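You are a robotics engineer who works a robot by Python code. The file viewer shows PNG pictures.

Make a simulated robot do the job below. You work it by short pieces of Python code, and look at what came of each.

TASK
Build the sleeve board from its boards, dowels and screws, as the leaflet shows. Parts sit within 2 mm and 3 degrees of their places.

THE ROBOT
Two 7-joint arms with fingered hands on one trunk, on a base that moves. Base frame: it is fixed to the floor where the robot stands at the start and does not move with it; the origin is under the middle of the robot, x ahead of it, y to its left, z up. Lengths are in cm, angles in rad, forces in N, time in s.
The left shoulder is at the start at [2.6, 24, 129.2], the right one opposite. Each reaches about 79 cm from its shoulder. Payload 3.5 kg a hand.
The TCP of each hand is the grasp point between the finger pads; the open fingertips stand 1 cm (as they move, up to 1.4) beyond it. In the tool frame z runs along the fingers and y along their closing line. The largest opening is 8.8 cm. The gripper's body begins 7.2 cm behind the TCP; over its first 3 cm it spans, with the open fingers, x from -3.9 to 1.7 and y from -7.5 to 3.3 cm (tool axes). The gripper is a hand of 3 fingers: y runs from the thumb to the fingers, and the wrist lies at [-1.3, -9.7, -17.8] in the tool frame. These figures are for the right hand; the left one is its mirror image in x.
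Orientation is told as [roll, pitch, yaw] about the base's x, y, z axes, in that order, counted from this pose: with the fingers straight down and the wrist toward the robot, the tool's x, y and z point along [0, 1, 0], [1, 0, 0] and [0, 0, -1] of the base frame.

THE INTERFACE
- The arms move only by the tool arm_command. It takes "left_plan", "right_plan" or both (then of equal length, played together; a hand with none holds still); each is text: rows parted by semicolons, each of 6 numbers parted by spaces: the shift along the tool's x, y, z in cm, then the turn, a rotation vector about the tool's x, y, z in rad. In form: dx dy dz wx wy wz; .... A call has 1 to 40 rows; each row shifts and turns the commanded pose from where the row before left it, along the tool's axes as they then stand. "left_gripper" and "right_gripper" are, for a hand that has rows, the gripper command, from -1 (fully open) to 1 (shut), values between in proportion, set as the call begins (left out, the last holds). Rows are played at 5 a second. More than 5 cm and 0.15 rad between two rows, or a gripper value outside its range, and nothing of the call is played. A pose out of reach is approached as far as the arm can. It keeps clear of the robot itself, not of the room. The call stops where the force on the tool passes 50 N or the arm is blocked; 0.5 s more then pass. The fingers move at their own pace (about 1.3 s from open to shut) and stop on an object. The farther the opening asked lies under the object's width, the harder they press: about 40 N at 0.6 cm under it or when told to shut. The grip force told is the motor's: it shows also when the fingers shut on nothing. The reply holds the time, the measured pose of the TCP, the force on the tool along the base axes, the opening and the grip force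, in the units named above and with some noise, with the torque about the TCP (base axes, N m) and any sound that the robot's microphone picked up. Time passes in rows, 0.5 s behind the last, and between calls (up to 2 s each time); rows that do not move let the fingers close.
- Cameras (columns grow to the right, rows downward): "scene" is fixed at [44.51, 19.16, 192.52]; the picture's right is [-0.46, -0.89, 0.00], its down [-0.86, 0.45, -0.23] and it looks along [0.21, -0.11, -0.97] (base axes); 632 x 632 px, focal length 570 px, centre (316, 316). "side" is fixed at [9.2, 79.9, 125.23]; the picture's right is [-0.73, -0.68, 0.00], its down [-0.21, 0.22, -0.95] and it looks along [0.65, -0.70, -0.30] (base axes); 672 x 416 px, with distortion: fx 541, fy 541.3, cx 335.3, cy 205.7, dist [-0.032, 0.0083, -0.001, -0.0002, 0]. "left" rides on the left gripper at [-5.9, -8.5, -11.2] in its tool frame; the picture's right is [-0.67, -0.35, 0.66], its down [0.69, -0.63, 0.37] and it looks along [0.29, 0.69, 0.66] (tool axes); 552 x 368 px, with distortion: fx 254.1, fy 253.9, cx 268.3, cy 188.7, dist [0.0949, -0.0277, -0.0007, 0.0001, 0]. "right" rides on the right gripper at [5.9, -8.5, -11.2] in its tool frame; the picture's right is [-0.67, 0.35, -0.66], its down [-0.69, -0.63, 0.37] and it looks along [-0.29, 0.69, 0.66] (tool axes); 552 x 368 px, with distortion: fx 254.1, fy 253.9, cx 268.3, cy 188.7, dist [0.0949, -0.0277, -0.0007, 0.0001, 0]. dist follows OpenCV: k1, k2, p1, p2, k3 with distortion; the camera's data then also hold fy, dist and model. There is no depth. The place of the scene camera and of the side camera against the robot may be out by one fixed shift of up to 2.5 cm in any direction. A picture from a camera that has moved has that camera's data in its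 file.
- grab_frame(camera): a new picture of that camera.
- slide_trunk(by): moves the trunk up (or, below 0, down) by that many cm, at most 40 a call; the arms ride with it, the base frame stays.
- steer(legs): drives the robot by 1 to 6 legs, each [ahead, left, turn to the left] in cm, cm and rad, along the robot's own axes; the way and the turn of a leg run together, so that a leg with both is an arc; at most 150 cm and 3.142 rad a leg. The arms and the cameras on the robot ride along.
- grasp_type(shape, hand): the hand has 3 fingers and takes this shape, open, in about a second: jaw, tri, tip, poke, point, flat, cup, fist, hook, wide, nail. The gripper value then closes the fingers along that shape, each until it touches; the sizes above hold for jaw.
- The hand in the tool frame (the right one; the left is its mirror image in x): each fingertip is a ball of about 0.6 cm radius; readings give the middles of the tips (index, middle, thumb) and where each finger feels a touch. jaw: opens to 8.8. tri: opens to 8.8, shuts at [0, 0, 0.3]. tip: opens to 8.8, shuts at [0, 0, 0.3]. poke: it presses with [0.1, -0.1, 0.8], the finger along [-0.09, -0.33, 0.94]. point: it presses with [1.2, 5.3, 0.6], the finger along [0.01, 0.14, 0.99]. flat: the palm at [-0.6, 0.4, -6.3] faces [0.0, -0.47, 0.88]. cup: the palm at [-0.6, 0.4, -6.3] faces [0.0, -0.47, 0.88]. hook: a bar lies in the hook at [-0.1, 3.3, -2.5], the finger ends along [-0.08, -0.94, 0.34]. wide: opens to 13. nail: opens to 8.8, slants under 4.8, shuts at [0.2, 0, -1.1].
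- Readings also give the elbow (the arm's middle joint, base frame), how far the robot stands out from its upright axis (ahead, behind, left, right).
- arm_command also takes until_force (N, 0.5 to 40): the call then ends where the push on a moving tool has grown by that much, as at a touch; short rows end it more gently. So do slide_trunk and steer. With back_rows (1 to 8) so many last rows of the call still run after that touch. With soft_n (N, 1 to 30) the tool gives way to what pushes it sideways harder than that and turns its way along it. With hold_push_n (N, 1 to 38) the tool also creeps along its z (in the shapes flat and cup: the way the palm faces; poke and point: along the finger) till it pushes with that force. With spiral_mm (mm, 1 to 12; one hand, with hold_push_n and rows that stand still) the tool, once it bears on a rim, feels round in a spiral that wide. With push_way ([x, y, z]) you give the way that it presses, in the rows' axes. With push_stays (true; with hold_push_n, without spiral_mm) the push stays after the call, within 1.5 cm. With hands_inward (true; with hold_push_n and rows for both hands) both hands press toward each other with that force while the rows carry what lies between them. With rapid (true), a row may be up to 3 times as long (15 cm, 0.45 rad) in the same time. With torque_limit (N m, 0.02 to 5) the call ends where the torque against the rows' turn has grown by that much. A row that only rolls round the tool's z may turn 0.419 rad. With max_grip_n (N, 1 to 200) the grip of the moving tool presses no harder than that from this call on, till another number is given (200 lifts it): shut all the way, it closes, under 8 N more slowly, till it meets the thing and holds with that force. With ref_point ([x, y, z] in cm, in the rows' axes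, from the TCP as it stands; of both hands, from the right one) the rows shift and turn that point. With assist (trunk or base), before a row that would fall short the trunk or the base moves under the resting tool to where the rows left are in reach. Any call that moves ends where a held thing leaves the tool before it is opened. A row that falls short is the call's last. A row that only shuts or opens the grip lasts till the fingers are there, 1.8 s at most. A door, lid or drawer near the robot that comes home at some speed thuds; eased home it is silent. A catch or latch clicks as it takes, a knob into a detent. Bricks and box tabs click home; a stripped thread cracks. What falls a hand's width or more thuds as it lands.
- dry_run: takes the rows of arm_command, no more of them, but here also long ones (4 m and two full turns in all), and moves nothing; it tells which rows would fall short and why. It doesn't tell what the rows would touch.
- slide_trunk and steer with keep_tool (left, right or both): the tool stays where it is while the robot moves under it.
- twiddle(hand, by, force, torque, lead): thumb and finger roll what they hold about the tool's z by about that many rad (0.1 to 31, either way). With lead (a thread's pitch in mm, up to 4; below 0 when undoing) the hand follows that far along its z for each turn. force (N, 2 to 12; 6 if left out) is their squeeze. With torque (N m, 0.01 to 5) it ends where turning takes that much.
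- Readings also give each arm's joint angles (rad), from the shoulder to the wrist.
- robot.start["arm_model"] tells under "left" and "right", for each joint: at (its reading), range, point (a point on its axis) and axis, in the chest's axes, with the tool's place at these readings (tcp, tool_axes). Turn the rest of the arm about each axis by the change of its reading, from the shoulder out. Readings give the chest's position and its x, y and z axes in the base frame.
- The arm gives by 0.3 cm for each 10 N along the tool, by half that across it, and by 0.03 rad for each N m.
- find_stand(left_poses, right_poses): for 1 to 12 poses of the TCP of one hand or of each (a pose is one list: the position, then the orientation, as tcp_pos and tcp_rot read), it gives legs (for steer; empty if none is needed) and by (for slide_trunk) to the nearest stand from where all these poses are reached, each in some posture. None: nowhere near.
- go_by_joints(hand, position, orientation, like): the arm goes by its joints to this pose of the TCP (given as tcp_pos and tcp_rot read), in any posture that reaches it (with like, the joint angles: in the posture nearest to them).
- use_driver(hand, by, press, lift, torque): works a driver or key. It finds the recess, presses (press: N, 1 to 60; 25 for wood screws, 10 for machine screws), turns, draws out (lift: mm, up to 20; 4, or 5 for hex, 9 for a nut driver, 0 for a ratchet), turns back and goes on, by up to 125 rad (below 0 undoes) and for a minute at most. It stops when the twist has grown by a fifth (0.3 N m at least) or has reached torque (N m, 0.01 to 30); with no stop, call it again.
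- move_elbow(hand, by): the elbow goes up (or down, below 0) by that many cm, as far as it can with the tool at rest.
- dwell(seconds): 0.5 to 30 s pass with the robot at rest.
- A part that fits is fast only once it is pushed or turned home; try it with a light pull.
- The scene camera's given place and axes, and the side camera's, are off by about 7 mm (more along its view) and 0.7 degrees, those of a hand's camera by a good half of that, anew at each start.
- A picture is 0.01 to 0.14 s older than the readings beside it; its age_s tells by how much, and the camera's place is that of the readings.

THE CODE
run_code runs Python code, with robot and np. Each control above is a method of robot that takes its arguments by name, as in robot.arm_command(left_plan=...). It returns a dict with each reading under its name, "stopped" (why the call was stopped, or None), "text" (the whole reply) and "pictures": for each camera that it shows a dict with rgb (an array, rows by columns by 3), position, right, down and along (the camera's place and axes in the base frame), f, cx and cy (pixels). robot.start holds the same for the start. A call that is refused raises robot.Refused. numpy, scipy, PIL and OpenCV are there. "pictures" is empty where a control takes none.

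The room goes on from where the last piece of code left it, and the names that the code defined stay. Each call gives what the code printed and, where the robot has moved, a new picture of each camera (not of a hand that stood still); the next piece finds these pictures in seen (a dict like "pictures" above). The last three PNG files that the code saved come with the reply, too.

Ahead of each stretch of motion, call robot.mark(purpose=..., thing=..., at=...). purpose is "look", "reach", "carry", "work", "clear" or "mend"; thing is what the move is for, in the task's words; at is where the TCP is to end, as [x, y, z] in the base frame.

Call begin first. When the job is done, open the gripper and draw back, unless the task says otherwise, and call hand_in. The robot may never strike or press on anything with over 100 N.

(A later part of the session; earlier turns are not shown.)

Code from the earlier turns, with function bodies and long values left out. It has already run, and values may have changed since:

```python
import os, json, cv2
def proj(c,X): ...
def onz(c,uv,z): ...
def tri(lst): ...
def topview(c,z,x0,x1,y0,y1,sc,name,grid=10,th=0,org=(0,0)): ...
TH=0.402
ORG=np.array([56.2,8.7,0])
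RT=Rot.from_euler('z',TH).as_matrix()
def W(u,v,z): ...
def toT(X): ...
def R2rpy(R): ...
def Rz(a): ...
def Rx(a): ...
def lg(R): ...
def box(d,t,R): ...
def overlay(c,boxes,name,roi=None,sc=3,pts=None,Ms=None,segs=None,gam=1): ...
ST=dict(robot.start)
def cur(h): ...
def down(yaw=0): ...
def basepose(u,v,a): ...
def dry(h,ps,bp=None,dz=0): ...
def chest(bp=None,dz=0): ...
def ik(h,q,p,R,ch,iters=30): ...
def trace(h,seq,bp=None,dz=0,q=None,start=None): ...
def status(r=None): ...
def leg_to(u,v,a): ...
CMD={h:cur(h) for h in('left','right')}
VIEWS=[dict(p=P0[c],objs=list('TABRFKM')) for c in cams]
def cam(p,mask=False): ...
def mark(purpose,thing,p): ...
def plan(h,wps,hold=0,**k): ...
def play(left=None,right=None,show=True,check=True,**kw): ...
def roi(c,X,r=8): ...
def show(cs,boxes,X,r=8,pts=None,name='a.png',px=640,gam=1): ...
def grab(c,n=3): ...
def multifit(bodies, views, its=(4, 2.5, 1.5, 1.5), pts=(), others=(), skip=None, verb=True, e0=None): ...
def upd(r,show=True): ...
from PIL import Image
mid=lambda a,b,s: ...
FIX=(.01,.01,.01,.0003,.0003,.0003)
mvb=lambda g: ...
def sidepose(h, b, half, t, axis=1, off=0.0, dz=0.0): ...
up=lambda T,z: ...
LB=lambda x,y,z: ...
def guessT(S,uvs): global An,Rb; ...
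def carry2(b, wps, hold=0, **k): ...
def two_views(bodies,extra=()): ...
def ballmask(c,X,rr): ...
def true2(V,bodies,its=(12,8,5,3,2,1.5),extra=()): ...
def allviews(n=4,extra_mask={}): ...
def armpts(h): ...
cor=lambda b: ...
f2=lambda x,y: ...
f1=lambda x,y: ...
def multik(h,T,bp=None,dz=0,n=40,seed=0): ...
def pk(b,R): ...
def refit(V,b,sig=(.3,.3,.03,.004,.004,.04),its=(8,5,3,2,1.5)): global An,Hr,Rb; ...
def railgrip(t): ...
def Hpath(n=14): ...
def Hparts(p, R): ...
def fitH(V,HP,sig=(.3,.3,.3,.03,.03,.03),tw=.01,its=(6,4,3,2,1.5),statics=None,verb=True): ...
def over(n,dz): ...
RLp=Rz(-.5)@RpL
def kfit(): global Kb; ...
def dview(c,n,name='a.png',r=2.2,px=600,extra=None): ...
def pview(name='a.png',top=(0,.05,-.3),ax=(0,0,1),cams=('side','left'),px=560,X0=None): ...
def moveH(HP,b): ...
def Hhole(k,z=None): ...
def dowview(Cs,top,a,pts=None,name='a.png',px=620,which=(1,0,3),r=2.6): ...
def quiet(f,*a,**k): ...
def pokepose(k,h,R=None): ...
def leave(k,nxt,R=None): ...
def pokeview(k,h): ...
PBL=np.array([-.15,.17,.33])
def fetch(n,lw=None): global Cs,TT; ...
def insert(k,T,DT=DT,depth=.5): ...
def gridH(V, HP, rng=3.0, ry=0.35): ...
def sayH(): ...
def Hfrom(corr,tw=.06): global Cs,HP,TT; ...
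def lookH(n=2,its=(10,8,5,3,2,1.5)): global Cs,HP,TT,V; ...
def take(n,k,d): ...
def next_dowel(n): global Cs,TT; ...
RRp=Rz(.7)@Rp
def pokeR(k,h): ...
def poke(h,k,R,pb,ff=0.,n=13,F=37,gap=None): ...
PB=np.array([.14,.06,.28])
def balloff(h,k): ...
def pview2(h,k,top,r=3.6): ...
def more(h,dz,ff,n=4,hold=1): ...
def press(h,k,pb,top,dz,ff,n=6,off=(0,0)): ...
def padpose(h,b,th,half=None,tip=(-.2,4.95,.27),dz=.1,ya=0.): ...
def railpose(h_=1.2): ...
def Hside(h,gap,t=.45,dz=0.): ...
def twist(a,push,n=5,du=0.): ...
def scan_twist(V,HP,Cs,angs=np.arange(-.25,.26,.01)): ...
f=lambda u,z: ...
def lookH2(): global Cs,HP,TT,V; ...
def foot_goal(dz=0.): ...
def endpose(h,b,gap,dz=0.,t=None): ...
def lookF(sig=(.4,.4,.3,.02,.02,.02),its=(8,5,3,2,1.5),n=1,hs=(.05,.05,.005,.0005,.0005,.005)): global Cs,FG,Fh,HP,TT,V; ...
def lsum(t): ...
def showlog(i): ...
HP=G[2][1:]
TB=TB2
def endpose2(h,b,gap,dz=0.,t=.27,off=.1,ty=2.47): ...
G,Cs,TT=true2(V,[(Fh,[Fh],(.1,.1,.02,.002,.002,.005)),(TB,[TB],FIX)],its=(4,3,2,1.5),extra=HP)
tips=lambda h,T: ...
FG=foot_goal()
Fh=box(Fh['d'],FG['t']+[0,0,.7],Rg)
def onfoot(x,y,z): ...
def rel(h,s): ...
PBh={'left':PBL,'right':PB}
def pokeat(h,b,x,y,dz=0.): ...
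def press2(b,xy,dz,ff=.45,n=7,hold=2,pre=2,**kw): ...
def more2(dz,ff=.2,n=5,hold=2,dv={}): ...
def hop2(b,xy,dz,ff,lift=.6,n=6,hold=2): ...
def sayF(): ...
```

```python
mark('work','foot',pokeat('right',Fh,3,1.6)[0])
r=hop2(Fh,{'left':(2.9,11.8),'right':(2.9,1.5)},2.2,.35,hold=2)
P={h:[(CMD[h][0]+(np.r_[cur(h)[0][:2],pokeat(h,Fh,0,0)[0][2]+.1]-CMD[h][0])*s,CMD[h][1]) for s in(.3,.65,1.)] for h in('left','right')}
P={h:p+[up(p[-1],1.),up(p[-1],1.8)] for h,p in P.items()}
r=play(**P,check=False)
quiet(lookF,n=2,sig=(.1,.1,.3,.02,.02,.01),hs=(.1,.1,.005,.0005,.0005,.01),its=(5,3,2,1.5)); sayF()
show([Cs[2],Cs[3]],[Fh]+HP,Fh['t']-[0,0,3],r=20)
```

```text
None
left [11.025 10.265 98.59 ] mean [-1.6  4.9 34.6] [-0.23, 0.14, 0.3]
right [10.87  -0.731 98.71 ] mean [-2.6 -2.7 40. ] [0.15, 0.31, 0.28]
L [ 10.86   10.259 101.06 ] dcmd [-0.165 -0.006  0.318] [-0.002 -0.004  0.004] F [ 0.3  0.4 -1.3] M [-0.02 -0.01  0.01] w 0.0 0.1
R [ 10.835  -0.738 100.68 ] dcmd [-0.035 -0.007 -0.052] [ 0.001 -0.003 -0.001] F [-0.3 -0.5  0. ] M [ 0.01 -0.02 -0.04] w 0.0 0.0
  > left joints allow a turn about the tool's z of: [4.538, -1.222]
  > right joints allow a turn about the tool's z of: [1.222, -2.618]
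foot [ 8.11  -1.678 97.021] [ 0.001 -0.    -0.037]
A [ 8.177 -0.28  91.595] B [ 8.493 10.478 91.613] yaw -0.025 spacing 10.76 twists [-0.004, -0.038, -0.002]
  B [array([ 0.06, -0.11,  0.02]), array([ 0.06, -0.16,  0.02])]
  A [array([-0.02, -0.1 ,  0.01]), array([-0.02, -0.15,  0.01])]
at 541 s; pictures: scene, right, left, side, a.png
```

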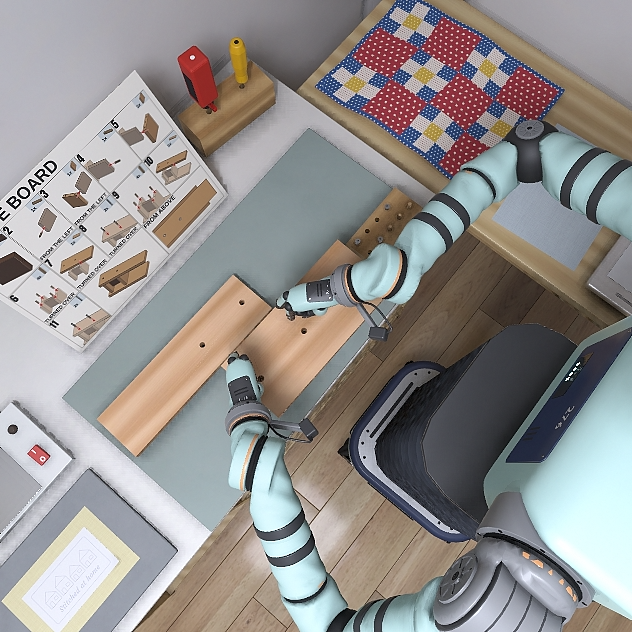

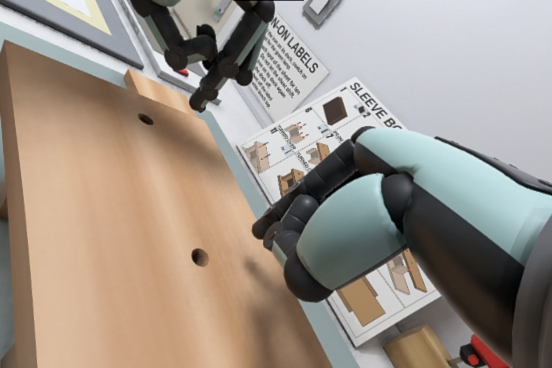

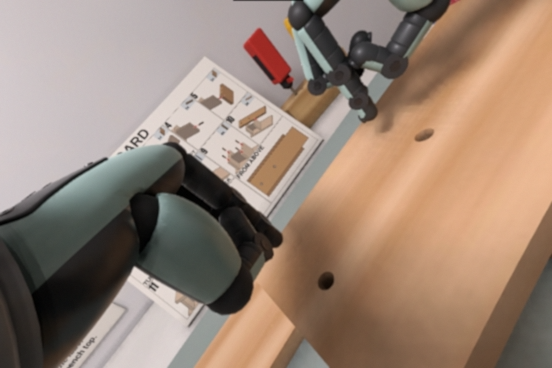

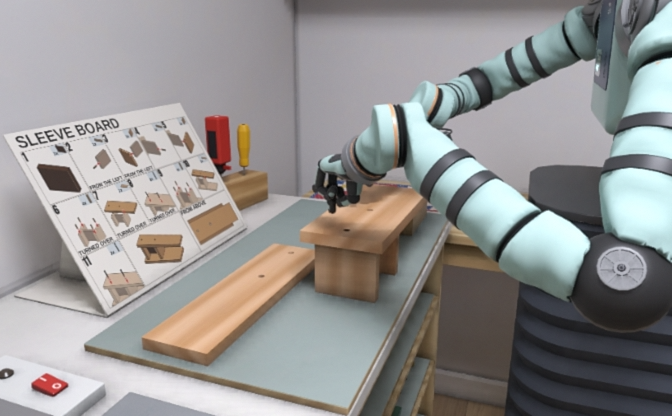

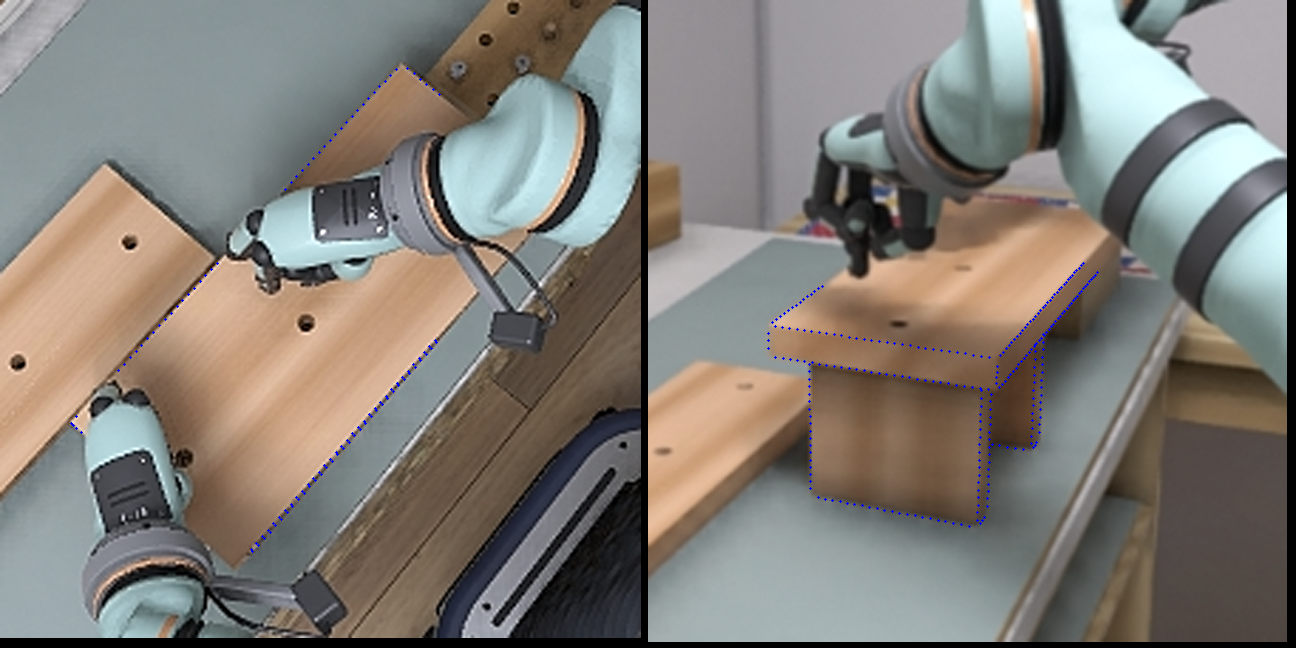

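```python
V=allviews(10)
Xd=W(52.5,-23.7,100)
ims=[]
for cn in('scene','side','left'):
    c=V[cn]; q=roi(c,Xd,14); o=overlay(c,[],None,roi=q,sc=700/(q[2]-q[0])); z=np.zeros((708,708,3),np.uint8); o=o[:708,:708]; z[:o.shape[0],:o.shape[1]]=o; ims.append(z); print(cn,q)
Image.fromarray(np.concatenate(ims,1)).save('a.png')
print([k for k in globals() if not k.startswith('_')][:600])
```

```text
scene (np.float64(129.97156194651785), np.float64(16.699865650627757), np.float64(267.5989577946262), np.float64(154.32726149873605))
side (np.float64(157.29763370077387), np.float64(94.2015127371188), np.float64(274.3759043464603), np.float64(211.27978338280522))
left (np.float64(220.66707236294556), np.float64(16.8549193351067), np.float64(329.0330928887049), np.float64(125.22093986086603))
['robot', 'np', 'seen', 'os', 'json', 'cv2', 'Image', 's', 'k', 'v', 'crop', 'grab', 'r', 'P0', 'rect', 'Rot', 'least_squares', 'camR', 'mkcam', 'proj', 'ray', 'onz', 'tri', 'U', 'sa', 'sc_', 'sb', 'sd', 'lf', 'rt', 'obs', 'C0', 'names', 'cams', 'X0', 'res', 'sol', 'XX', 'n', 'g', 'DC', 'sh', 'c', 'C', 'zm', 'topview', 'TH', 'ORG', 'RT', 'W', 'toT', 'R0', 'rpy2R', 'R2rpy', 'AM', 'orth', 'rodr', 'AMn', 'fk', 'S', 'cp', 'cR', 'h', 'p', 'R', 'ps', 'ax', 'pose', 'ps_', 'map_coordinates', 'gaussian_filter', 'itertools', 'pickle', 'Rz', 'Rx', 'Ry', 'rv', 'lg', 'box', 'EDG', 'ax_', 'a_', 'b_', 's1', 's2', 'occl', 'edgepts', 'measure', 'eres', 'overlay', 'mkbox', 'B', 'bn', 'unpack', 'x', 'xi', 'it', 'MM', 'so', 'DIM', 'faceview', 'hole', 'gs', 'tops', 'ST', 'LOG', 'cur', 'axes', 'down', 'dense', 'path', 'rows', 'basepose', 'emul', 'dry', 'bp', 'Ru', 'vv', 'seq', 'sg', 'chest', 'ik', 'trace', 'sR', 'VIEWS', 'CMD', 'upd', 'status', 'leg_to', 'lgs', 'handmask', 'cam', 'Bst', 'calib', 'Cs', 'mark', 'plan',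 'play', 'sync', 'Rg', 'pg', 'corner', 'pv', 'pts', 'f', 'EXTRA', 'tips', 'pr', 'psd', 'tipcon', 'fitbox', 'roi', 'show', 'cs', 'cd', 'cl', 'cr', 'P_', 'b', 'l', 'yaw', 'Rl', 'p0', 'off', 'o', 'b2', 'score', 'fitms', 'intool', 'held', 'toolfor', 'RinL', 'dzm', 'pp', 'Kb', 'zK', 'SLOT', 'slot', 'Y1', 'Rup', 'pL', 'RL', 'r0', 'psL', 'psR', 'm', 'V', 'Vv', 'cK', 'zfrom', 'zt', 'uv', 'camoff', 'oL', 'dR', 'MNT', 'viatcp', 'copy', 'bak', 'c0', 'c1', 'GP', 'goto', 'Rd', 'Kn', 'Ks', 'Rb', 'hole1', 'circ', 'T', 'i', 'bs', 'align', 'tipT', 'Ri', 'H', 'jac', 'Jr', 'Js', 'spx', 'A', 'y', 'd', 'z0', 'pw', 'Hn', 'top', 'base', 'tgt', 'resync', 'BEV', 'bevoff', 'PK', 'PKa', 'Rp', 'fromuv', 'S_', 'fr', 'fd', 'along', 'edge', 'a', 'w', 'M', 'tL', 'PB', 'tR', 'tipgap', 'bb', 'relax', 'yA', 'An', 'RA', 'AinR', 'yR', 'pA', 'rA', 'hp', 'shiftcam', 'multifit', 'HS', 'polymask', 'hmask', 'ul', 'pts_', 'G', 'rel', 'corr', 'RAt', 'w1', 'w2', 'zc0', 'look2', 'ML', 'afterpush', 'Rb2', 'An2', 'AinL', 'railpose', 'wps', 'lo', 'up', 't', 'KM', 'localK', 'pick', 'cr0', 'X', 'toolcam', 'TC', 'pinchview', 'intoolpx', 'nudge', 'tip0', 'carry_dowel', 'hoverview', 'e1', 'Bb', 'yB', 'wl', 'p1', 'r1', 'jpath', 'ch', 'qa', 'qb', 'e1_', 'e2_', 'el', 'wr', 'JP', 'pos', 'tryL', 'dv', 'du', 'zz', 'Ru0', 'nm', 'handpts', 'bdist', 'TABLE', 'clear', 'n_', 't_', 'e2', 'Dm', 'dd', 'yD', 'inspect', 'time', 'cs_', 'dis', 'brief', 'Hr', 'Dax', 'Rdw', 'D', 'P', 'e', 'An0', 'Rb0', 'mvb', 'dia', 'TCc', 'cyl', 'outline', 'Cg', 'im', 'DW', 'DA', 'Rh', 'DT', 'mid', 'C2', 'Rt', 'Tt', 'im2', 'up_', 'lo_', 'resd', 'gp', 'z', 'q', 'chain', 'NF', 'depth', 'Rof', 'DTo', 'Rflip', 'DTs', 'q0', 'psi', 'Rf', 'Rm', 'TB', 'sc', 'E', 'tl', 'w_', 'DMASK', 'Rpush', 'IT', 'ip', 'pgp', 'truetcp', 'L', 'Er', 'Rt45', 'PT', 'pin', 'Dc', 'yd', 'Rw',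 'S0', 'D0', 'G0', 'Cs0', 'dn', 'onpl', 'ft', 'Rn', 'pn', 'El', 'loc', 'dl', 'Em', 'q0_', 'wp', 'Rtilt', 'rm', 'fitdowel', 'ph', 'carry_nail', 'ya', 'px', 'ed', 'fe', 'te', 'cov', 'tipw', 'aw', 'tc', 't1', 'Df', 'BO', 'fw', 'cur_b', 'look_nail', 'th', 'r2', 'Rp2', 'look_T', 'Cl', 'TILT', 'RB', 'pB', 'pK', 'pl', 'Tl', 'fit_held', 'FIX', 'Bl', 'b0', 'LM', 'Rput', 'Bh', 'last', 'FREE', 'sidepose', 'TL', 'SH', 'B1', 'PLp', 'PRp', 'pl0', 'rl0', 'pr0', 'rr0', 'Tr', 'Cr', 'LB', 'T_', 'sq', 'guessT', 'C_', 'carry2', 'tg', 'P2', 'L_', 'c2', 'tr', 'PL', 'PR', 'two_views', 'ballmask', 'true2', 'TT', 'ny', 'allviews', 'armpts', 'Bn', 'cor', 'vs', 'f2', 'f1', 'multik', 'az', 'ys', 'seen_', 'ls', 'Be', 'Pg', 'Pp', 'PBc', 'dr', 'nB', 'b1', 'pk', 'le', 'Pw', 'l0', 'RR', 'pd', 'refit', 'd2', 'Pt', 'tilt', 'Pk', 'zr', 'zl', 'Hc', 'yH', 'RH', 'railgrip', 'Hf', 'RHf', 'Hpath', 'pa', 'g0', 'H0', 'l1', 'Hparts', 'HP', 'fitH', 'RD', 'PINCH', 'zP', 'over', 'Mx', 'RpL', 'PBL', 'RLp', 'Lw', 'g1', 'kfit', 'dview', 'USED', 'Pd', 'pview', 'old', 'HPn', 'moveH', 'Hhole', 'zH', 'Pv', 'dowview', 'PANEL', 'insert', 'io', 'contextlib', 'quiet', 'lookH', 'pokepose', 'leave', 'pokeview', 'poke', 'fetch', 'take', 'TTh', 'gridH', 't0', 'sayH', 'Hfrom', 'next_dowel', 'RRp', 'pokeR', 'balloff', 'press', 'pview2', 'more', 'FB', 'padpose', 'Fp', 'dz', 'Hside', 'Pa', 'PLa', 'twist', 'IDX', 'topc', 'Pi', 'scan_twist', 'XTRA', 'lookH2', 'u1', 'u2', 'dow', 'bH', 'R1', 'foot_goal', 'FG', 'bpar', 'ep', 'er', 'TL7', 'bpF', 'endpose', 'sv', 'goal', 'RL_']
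at 541 s; pictures: none, as the robot has not moved
```

View a.png

```text
The path a.png is not an absolute path, it should start with `/`. Maybe you meant /a.png?
```

```python
print(os.getcwd(),sorted(os.listdir('.'))[:80]); print(type(VIEWS),len(VIEWS))
o1=overlay(V['scene'],[],None,roi=(165,25,285,160),sc=7); o2=overlay(V['side'],[],None,roi=(185,100,285,212),sc=8)
hh=max(o1.shape[0],o2.shape[0]); pad=lambda o:np.pad(o,((0,hh-o.shape[0]),(0,0),(0,0)))
Image.fromarray(np.concatenate([pad(o1),pad(o2)],1)).save('d1.png')
```

```text
/workdir/runs/start0 ['.link', '.mark', '.new', '.shown', 'a.png', 'b.png', 'c.png', 'edge.png', 'k.png', 'now.json', 'pics', 'printed.txt']
<class 'list'> 8
at 541 s; pictures: d1.png
```

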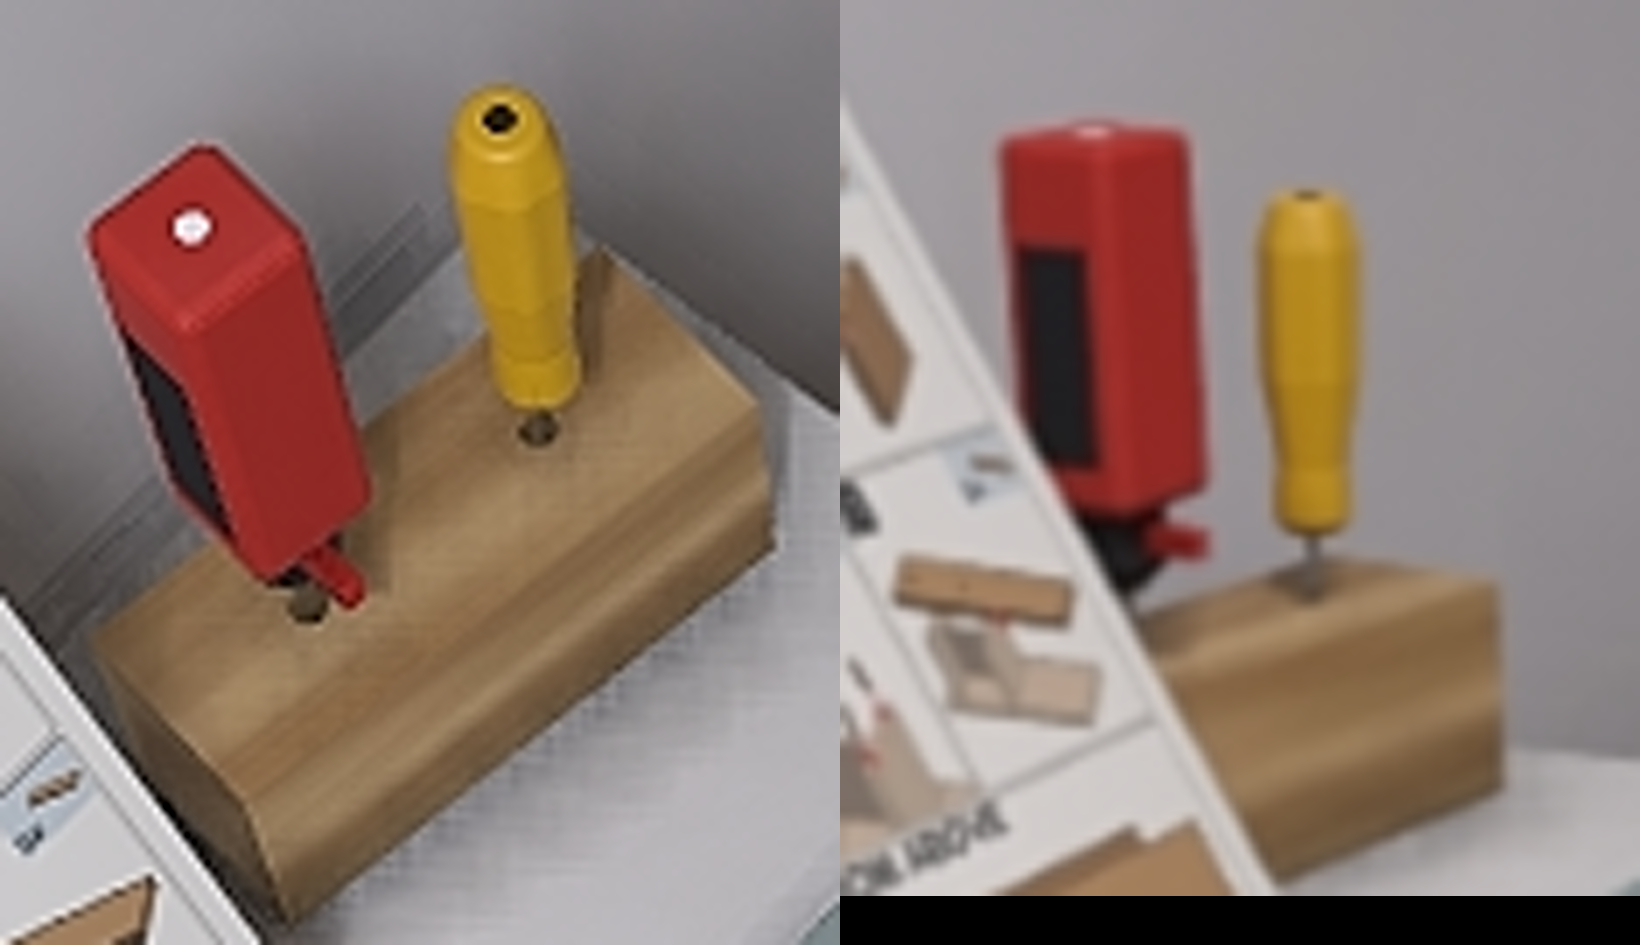

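```python
sc_,sd_=V['scene'],V['side']
S=lambda x,y:(165+x/7,25+y/7); D_=lambda x,y:(185+(x-840)/8,100+y/8)
def tr2(a,b):
    X=tri([(sc_,S(*a)),(sd_,D_(*b))]); return X
for nm,a,b in[('dot',(191,228),(1092,130)),('ytop',(500,119),(1306,194)),('yhole',(538,430),(1310,597)),('corner near-left top',(190,330),(1108,160)),('corner near-right top',(300,243),(1187,140)),('far-left top',(90,240),(1003,150)),('bar end',(352,590),(1200,543)),('near-left bottom',(265,580),(1135,510)),('near right bottom',(370,500),(1206,483)),('holder corner',(760,405),(1500,582)),('holder bottom',(776,548),(1505,785))]:
    try:
        X=tr2(a,b); X=X[0] if isinstance(X,tuple) else X
        print(nm,toT(np.ravel(X)),np.round(proj(sc_,X)[0]-S(*a),1),np.round(proj(sd_,X)[0]-D_(*b),1))
    except Exception as e: print(nm,e)
```

```text
dot [ 51.633 -23.604 108.513] [-0.1 -0. ] [0.1 0. ]
ytop [ 49.724 -32.241 105.543] [-0.2 -0.1] [0.1 0. ]
yhole [ 50.037 -31.739  93.101] [0.1 0. ] [-0.1 -0. ]
corner near-left top [ 50.018 -21.695 108.021] [0.2 0.1] [-0.2 -0.1]
corner near-right top [ 49.509 -25.145 108.138] [0.1 0. ] [-0.1 -0. ]
far-left top [ 53.6   -21.995 108.073] [0.1 0. ] [-0. -0.]
bar end [ 48.615 -23.133  96.842] [0.1 0. ] [-0.1 -0. ]
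near-left bottom [ 49.777 -21.435  98.122] [0.7 0.3] [-0.6 -0.2]
near right bottom [ 49.348 -24.954  98.16 ] [-0.2 -0.1] [0.1 0. ]
holder corner [ 45.831 -36.458  92.845] [-0.1 -0. ] [0.1 0. ]
holder bottom [ 45.805 -36.348  86.16 ] [-0.3 -0.1] [0.3 0.1]
at 541 s; pictures: none, as the robot has not moved
```

```python
Xd=W(51.63,-23.55,103.5)
def pose_list(T): return [float(t) for t in list(T[0])+list(R2rpy(T[1]))]
for ya in(-.14,np.pi/2-.14):
    ps=[(Xd+[0,0,dz],down(ya)) for dz in(0,9)]
    r=robot.find_stand(right_poses=[pose_list(T) for T in ps]); print(ya,r['text'] if isinstance(r,dict) and 'text' in r else r)
q0=np.array(ST['right_joint angles'])
for bpar in[(-32.6,-9.7,0),(-30,-20,0),(-30,-12,.4),(-30,-8,.6),(-30,-8,.8),(-32,-8,.8),(-32,-8,1.0)]:
  for dz in(0,-8):
    s=''
    for ya in(-.14,np.pi/2-.14):
        q,ep,er,el,wr=ik('right',q0,Xd,down(ya),chest(basepose(*bpar),dz),100); s+=' | %.1f %.2f '%(ep,er)+str(np.round(q,1))
    print(bpar,dz,s)
```

```text
-0.14 legs: [[7.5, 0.0, 0.0], [0.0, 0.0, 1.571]]
by: 0.0
1.4307963267948964 legs: None
by: None
(-32.6, -9.7, 0) 0  | 18.0 0.13 [ 1.4  0.2 -1.4  0.1  1.6 -0.9  0.7] | 26.8 0.17 [ 1.3  0.4 -1.2  0.3  2.7 -1.6 -0.9]
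(-32.6, -9.7, 0) -8  | 16.0 0.09 [ 1.5  0.2 -1.4  0.2  1.7 -1.1  0.8] | 25.7 0.16 [ 1.5  0.3 -1.3  0.   2.8 -1.8 -0.9]
(-30, -20, 0) 0  | 15.3 0.12 [ 1.4  0.  -1.4  0.1  1.4 -1.   0.9] | 25.2 0.17 [ 1.4  0.1 -1.2  0.   2.6 -1.6 -0.9]
(-30, -20, 0) -8  | 13.2 0.12 [ 1.6  0.1 -1.3  0.1  1.4 -1.1  1. ] | 24.0 0.16 [ 1.5  0.4 -1.4  0.4  2.7 -1.5 -0.7]
(-30, -12, 0.4) 0  | 2.8 0.02 [ 1.3  0.5 -1.2  0.   1.5 -0.9  0.7] | 13.2 0.09 [ 1.3  0.7 -1.3  0.1  2.9 -1.7 -1. ]
(-30, -12, 0.4) -8  | 1.4 0.02 [ 1.5  0.6 -1.1  0.1  1.4 -1.1  0.7] | 12.6 0.09 [ 1.4  0.9 -1.4  0.4  2.8 -1.6 -0.9]
(-30, -8, 0.6) 0  | 0.0 0.00 [ 1.   1.1 -1.   0.8  1.4 -1.1  1. ] | 9.3 0.09 [ 1.1  1.  -1.2  0.1  2.9 -1.7 -1. ]
(-30, -8, 0.6) -8  | 0.0 0.00 [ 1.1  1.2 -1.   0.8  1.4 -1.3  1.1] | 8.8 0.09 [ 1.2  1.2 -1.3  0.5  2.8 -1.7 -0.9]
(-30, -8, 0.8) 0  | 0.0 0.00 [ 0.7  1.5 -0.9  1.1  1.4 -1.   1.2] | 6.8 0.08 [ 0.9  1.3 -0.9  0.3  2.8 -1.7 -1. ]
(-30, -8, 0.8) -8  | 0.0 0.00 [ 0.7  1.6 -0.8  1.1  1.5 -1.2  1.2] | 6.4 0.09 [ 1.2  1.2 -0.9  0.   2.7 -2.  -0.9]
(-32, -8, 0.8) 0  | 0.0 0.00 [ 0.8  1.4 -0.9  0.9  1.5 -1.   1.1] | 9.1 0.10 [ 0.9  1.3 -1.   0.3  2.9 -1.7 -1. ]
(-32, -8, 0.8) -8  | 0.0 0.00 [ 0.8  1.5 -0.8  0.9  1.5 -1.2  1.1] | 8.6 0.10 [ 1.2  1.2 -1.   0.   2.8 -2.  -0.9]
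(-32, -8, 1.0) 0  | 0.0 0.00 [ 0.1  1.6 -0.4  1.1  1.5 -0.9  1.1] | 8.9 0.16 [ 0.7  1.3 -0.6  0.1  2.8 -2.  -1. ]
(-32, -8, 1.0) -8  | 0.0 0.00 [-0.1  1.7 -0.1  1.1  1.7 -1.1  1.1] | 9.1 0.19 [ 0.9  1.4 -0.3  0.   2.5 -2.3 -0.8]
at 541 s; pictures: scene, side
```

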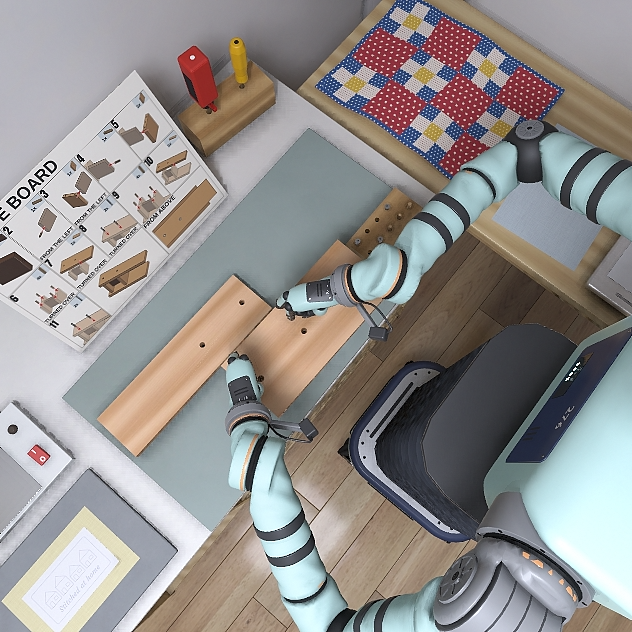

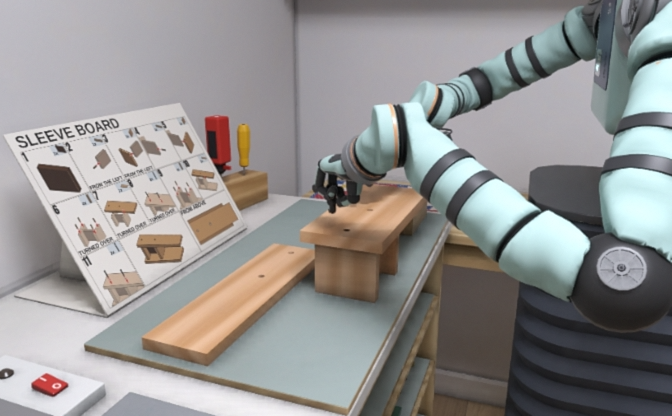

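```python
x_,y_,a=ST['robot x, y, heading']; print(toT(np.array([x_,y_,0])),a-TH,ST['stands out'])
c=cam(grab('scene',6))
ims=[topview(c,z,-65,15,-70,30,7,None,th=TH,org=ORG[:2]) for z in(0,22)]
Image.fromarray(np.concatenate(ims,1)).save('d1.png')
o=overlay(c,[],None,roi=(320,200,632,560),sc=3.2,gam=.6); Image.fromarray(o).save('d2.png')
c=cam(grab('side',6)); o=overlay(c,[],None,roi=(360,140,672,416),sc=3.2,gam=.6); Image.fromarray(o).save('d3.png')
```

```text
[-32.647  -9.646   0.   ] 0.004999999999999949 [47.0, 26.3, 48.9, 36.7]
at 541 s; pictures: d1.png, d2.png, d3.png
```

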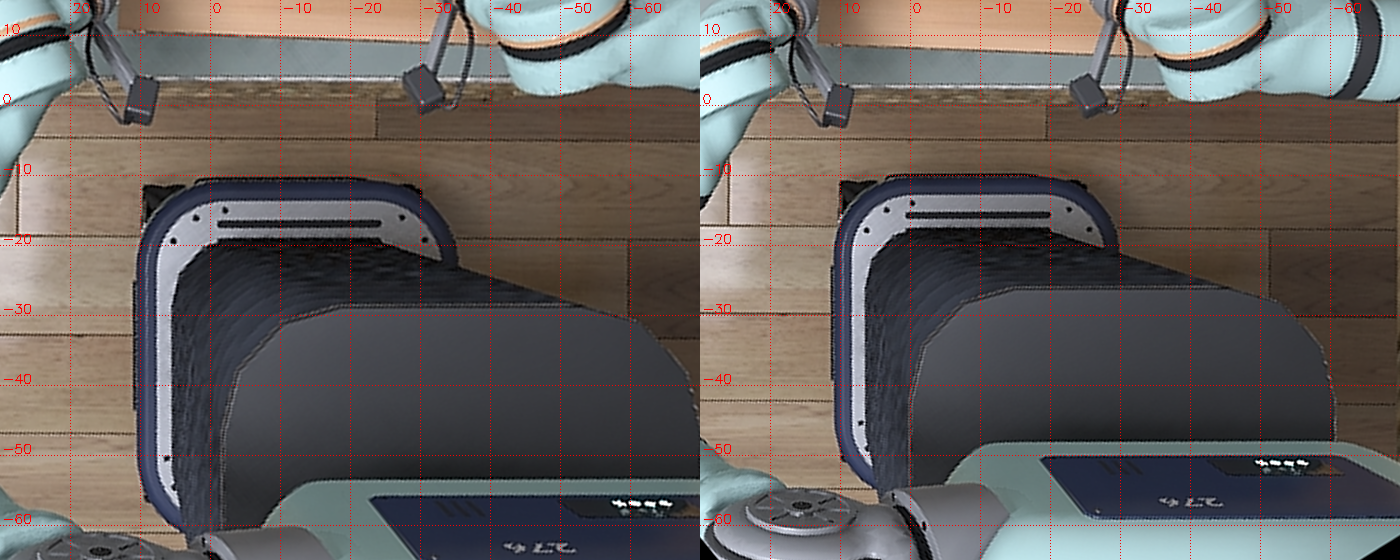

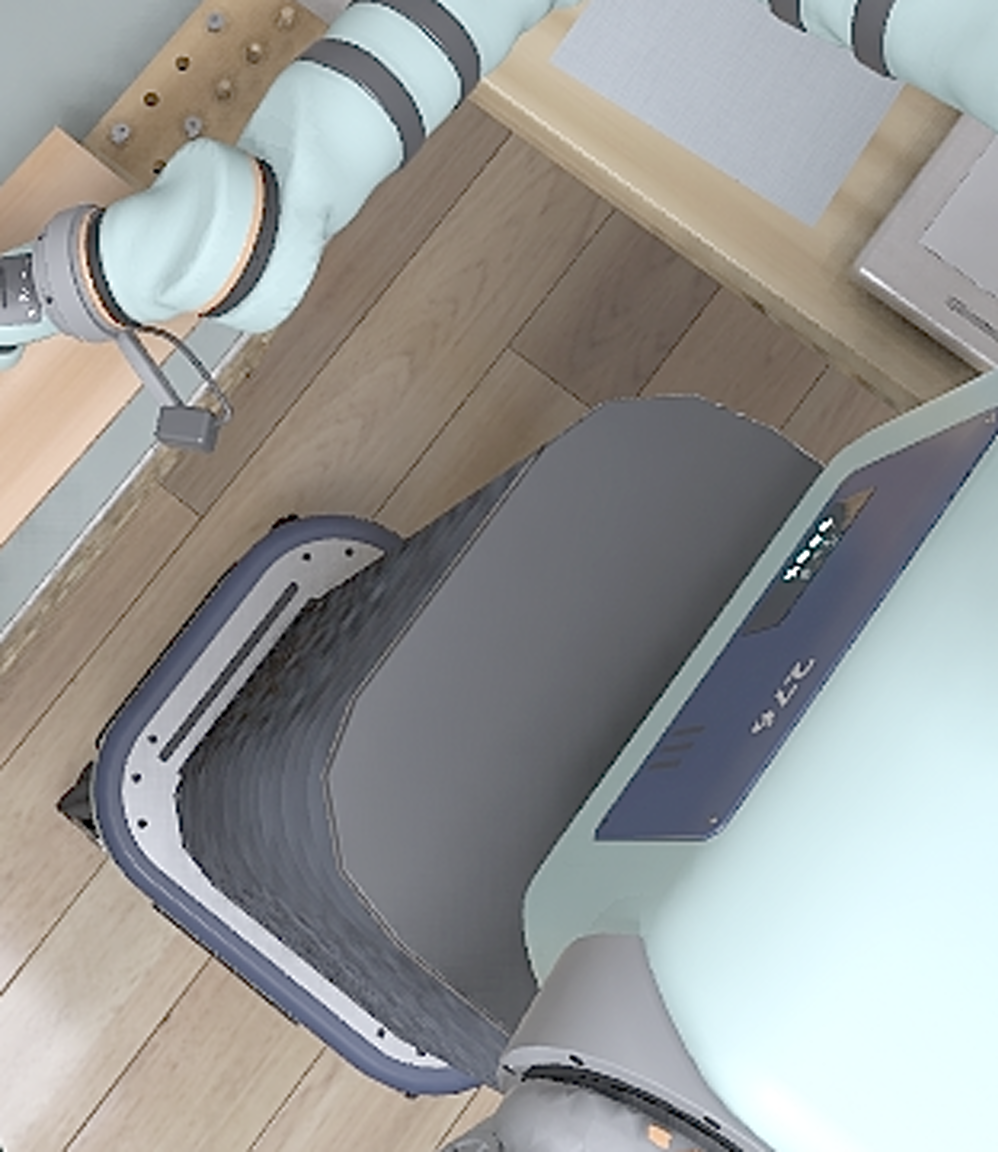

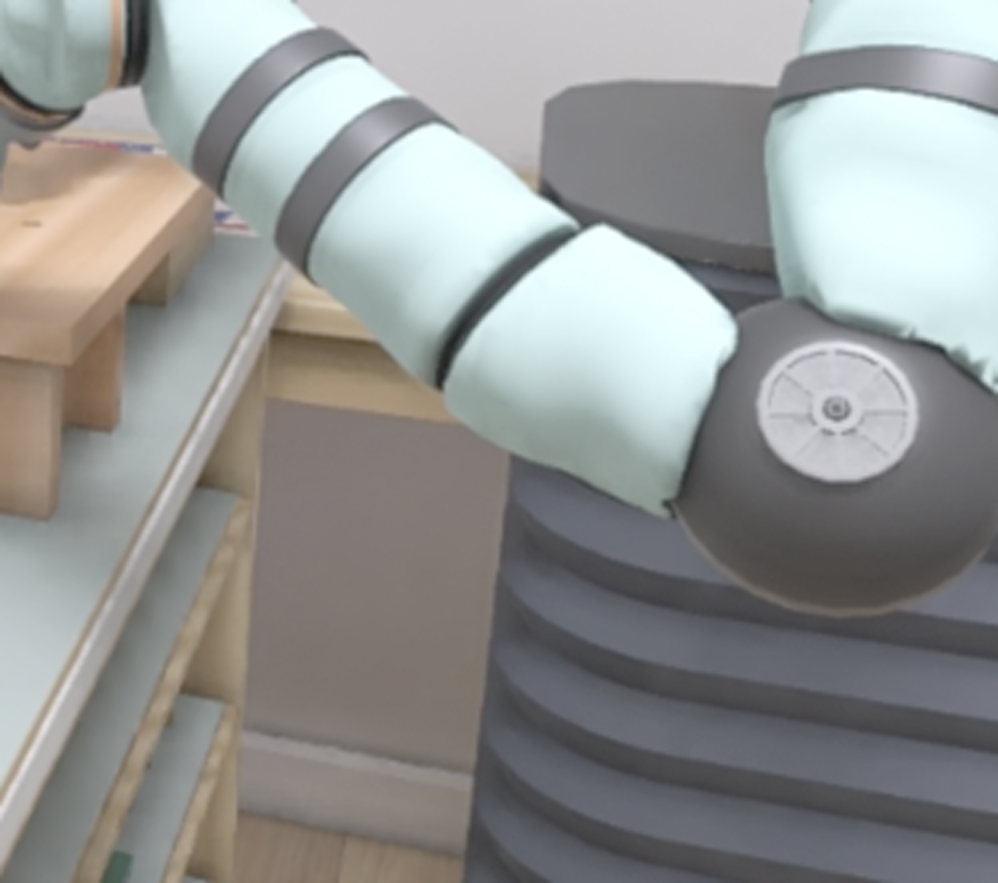

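```python
zb=86.15
for nm,p in[('wall1',S(455,262)),('wall2',S(335,360)),('wall3',S(60,640)),('benchR',S(835,410)),('benchR2',S(760,365))]: print(nm,toT(np.ravel(onz(sc_,p,zb))))
print('leaflet top',toT(tri([(sc_,(135.5,70.5)),(sd_,(181,103))])),'bottom',toT(np.ravel(onz(sc_,(226,194),zb))))
for z in(70,75,80): print(z,[toT(np.ravel(onz(sc_,p,z))) for p in((298,93),(470,225),(600,325))])
DB=box([3.7,3.7,10.5],W(51.6,-23.45,103.27),RT@Rz(-.14)@Rx(.02))
Vv=[V['scene'],V['side'],V['left']]
G,Cs2=multifit([(DB,[DB],(.2,.2,.1,.03,.03,.05)),(TB,[TB],FIX)],Vv,its=(3,2,1.5),others=HP+[Fh]); DB=G[0][1]; print(toT(DB['t']),lg(RT.T@DB['R']))
show(Cs2,[DB],DB['t'],r=9,name='d1.png',px=560)
```

```text
wall1 [ 59.783 -37.737  86.15 ]
wall2 [ 60.364 -32.832  86.15 ]
wall3 [ 60.401 -20.443  86.15 ]
benchR [ 47.398 -41.13   86.15 ]
benchR2 [ 50.178 -40.886  86.15 ]
leaflet top [ 54.37  -14.321 112.429] bottom [ 40.233 -14.111  86.15 ]
70 [array([ 51.2  , -49.536,  70.   ]), array([ -1.459, -47.952,  70.   ]), array([-37.445, -46.826,  70.   ])]
75 [array([ 48.872, -46.961,  75.   ]), array([ -1.645, -45.441,  75.   ]), array([-36.168, -44.361,  75.   ])]
80 [array([ 46.544, -44.385,  80.   ]), array([ -1.832, -42.93 ,  80.   ]), array([-34.891, -41.896,  80.   ])]
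 body 0 [ 51.408 -23.481 103.244] moved [-0.192 -0.031 -0.026  0.001  0.026  0.081]
 body 1 [22.586 16.498 88.037] moved [-0.001  0.001  0.004  0.    -0.    -0.   ]
 view 0 [-0.002  0.011 -0.034  0.     0.     0.   ] [(0, 0, 74, 0.26), (1, 0, 121, 0.07)]
 view 1 [ 0.013 -0.027 -0.024  0.     0.     0.   ] [(0, 0, 54, 0.3), (1, 0, 304, 0.15)]
 view 2 [ 0.12   0.003  0.003 -0.002 -0.001  0.001] [(0, 0, 58, 0.05), (1, 0, 19, 0.06)]
[ 51.408 -23.481 103.244] [ 0.019  0.025 -0.059]
at 541 s; pictures: d1.png
```

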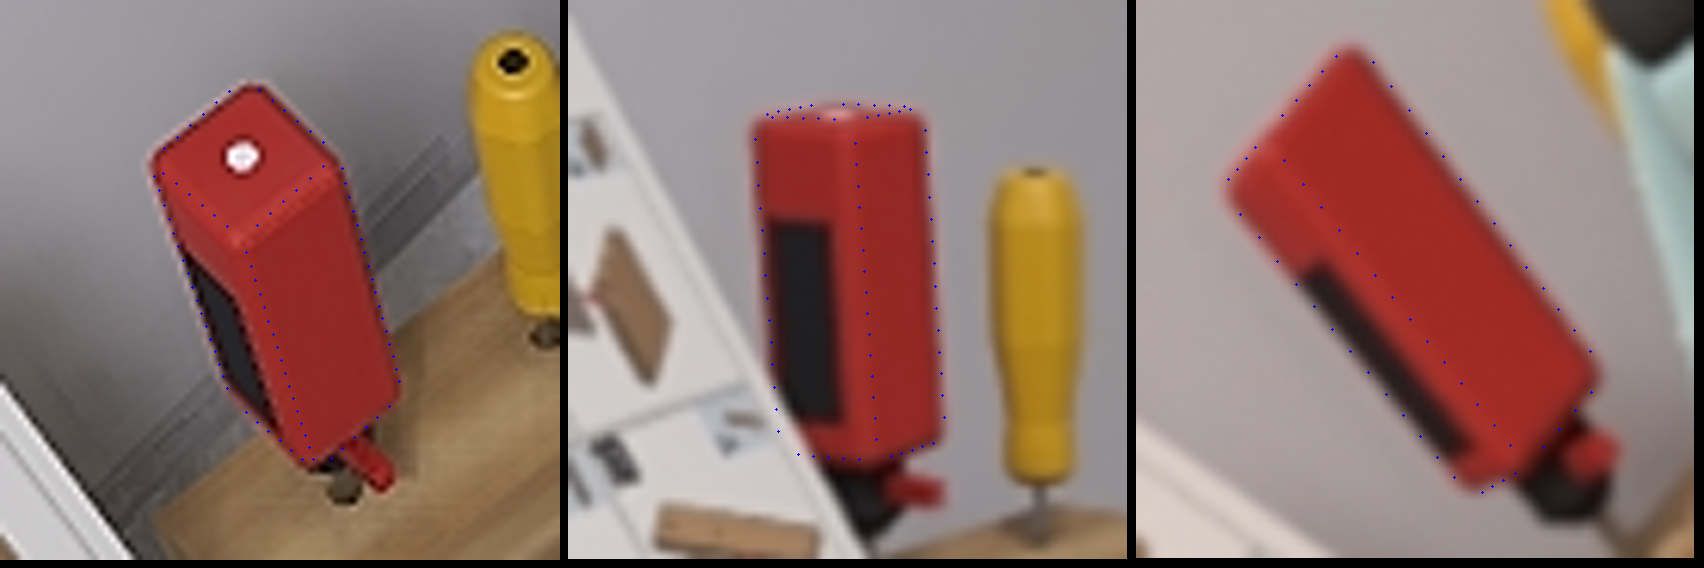

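```python
for h in('left','right'): CMD[h]=(cur(h)[0],cur(h)[1])
RDr=down(-.12); Wt=(W(29,-21,114),RDr); Lh=(pokeat('left',Fh,0,10.9,4.)[0],RLp)
q=trace('right',[Wt]); ql=trace('left',[Lh])
for a in(.2,.4,.6,.75):
    bp=basepose(-32.6+1.1*a/.75,-9.7+1.2*a/.75,a)
    q,ep,er,el,wr=ik('right',q,*Wt,chest(bp,0),30); print(a,np.round(q,2),'%.2f %.3f'%(ep,er),np.round(toT(el)))
    ql,ep,er,el,wr=ik('left',ql,*Lh,chest(bp,0),30); print('     L',np.round(ql,2),'%.2f %.3f'%(ep,er),np.round(toT(el)))
q=trace('right',[(W(47,-23.2,114),RDr),(W(51.6,-23.5,111),RDr),(W(51.6,-23.5,104),RDr)],bp=bp,q=q)
print(dry('right',[(W(51.6,-23.5,113),RDr),(W(51.6,-23.5,104),RDr)],bp)); print(leg_to(-31.5,-8.5,.75))
```

```text
[ 1.38  0.66 -1.05  1.34  1.38 -1.65  1.55] 0.00 0.000 elbow [ -0. -42. 128.] wrist [ 19. -21. 132.]
[ 0.08  0.65 -0.17  2.25  1.07 -1.26  0.49] 0.00 0.000 elbow [-26.  32. 105.] wrist [ -3.  19. 116.]
0.2 [ 1.26  0.98 -1.02  1.61  1.45 -1.73  1.72] 0.00 0.000 [  3. -45. 129.]
     L [ 0.31  0.55 -0.36  2.11  1.09 -1.27  0.43] 0.00 0.000 [-27.  31. 105.]
0.4 [ 1.12  1.32 -0.98  1.85  1.5  -1.71  1.84] 0.00 0.000 [  5. -46. 131.]
     L [ 0.49  0.42 -0.52  1.94  1.13 -1.25  0.34] 0.00 0.000 [-28.  29. 105.]
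0.6 [ 0.93  1.71 -0.94  2.05  1.53 -1.55  1.9 ] 0.00 0.000 [  6. -46. 135.]
     L [ 0.65  0.27 -0.65  1.75  1.18 -1.21  0.23] 0.00 0.000 [-29.  27. 106.]
0.75 [ 0.79  2.03 -0.97  2.16  1.5  -1.29  1.91] 0.00 0.000 [  5. -44. 141.]
     L [ 0.75  0.16 -0.73  1.61  1.24 -1.17  0.13] 0.00 0.000 [-30.  26. 108.]
[ 0.9   1.61 -0.94  1.29  1.57 -1.26  1.27] 0.00 0.000 elbow [ 13. -39. 133.] wrist [ 37. -23. 132.]
[ 0.95  1.41 -0.93  0.94  1.53 -1.19  1.05] 0.00 0.000 elbow [ 15. -34. 130.] wrist [ 42. -24. 129.]
[ 0.86  1.33 -0.96  0.88  1.45 -1.02  1.05] 0.00 0.000 elbow [ 15. -33. 127.] wrist [ 42. -24. 122.]
every row is in reach
right fingertips at the last pose, as now bent (base frame): [[103.2, -54.8, 103.9], [102.6, -55.5, 108.1], [103.2, -54.5, 107.6]]
[1.523080429215144, 0.6574984046107304, 0.7450000000000001]
at 541 s; pictures: scene, side
```

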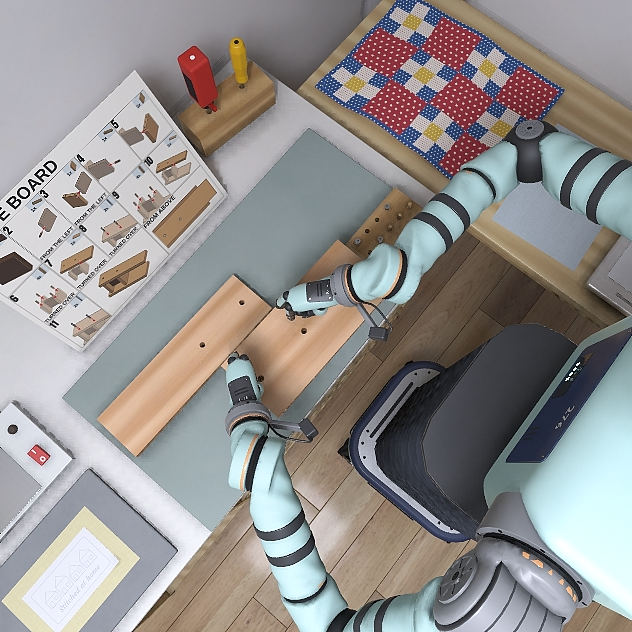

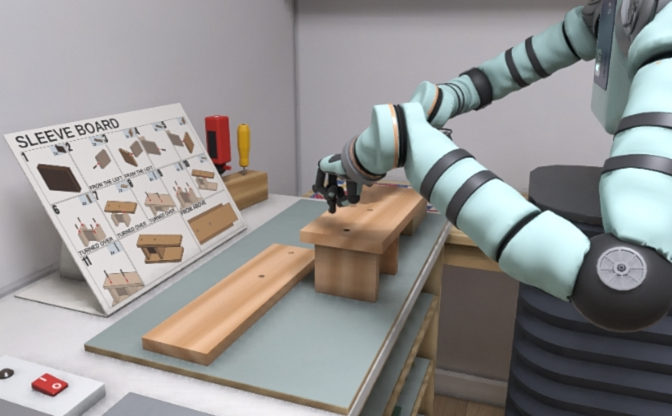

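```python
BD=(-31.5,-8.5,.68); print(dry('right',[(W(51.6,-23.5,113),RDr),(W(51.6,-23.5,103.5),RDr)],basepose(*BD)).split('\n')[0])
Wt=(W(31,-22,113),RDr)
mark('reach','electric driver',W(51.6,-23.5,104))
PR=plan('right',[(CMD['right'][0]+RT@[2,-2,4],mid(RRp,RDr,.15)),Wt],v=4.2,w=.12); PL=plan('left',[Lh],v=1,n=6)
r=play(left=PL,right=PR)
r=robot.grasp_type(shape='jaw',hand='right'); upd(r,False)
r=robot.steer(legs=[leg_to(*BD)],keep_tool='both'); upd(r,False); status(r)
def saybase():
    x_,y_,a=ST['robot x, y, heading']; print('base',toT(np.array([x_,y_,0]))[:2],round(a-TH,3),ST['trunk travel left (down, up)'])
saybase(); print(ST['right_joint angles'],ST['left_joint angles'])
```

```text
every row is in reach
L [  8.398   9.35  102.73 ] dcmd [ 0.04  -0.147 -0.065] [-0.001 -0.006  0.003] F [ 0.3  0.2 -0.1] M [ 0.01 -0.03  0.01] w 0.0 0.1
R [ 31.094 -21.967 113.1  ] dcmd [0.094 0.033 0.1  ] [-0.002 -0.002  0.001] F [-0.1 -0.5  0.4] M [-0.01 -0.02  0.  ] w 0.0 0.1
  > left joints allow a turn about the tool's z of: [4.712, -1.222]
  > right joints allow a turn about the tool's z of: [1.047, -1.396]
L [  8.592   9.039 102.71 ] dcmd [ 0.234 -0.458 -0.085] [-0.003 -0.    -0.005] F [ 0.4 -0.6  0.1] M [-0.   -0.01  0.03] w 0.0 0.1
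R [ 31.039 -22.53  113.03 ] dcmd [ 0.039 -0.53   0.03 ] [-0.002  0.004 -0.005] F [-1. -0.  0.] M [ 0.01  0.01 -0.01] w 8.62 0.0
base [-31.514  -8.541] 0.674 [-36.4, 9.1]
[0.85, 1.876, -0.979, 2.053, 1.492, -1.36, 1.845] [0.668, 0.183, -0.663, 1.695, 1.201, -1.232, 0.169]
at 551 s; pictures: scene, right, left, side
```

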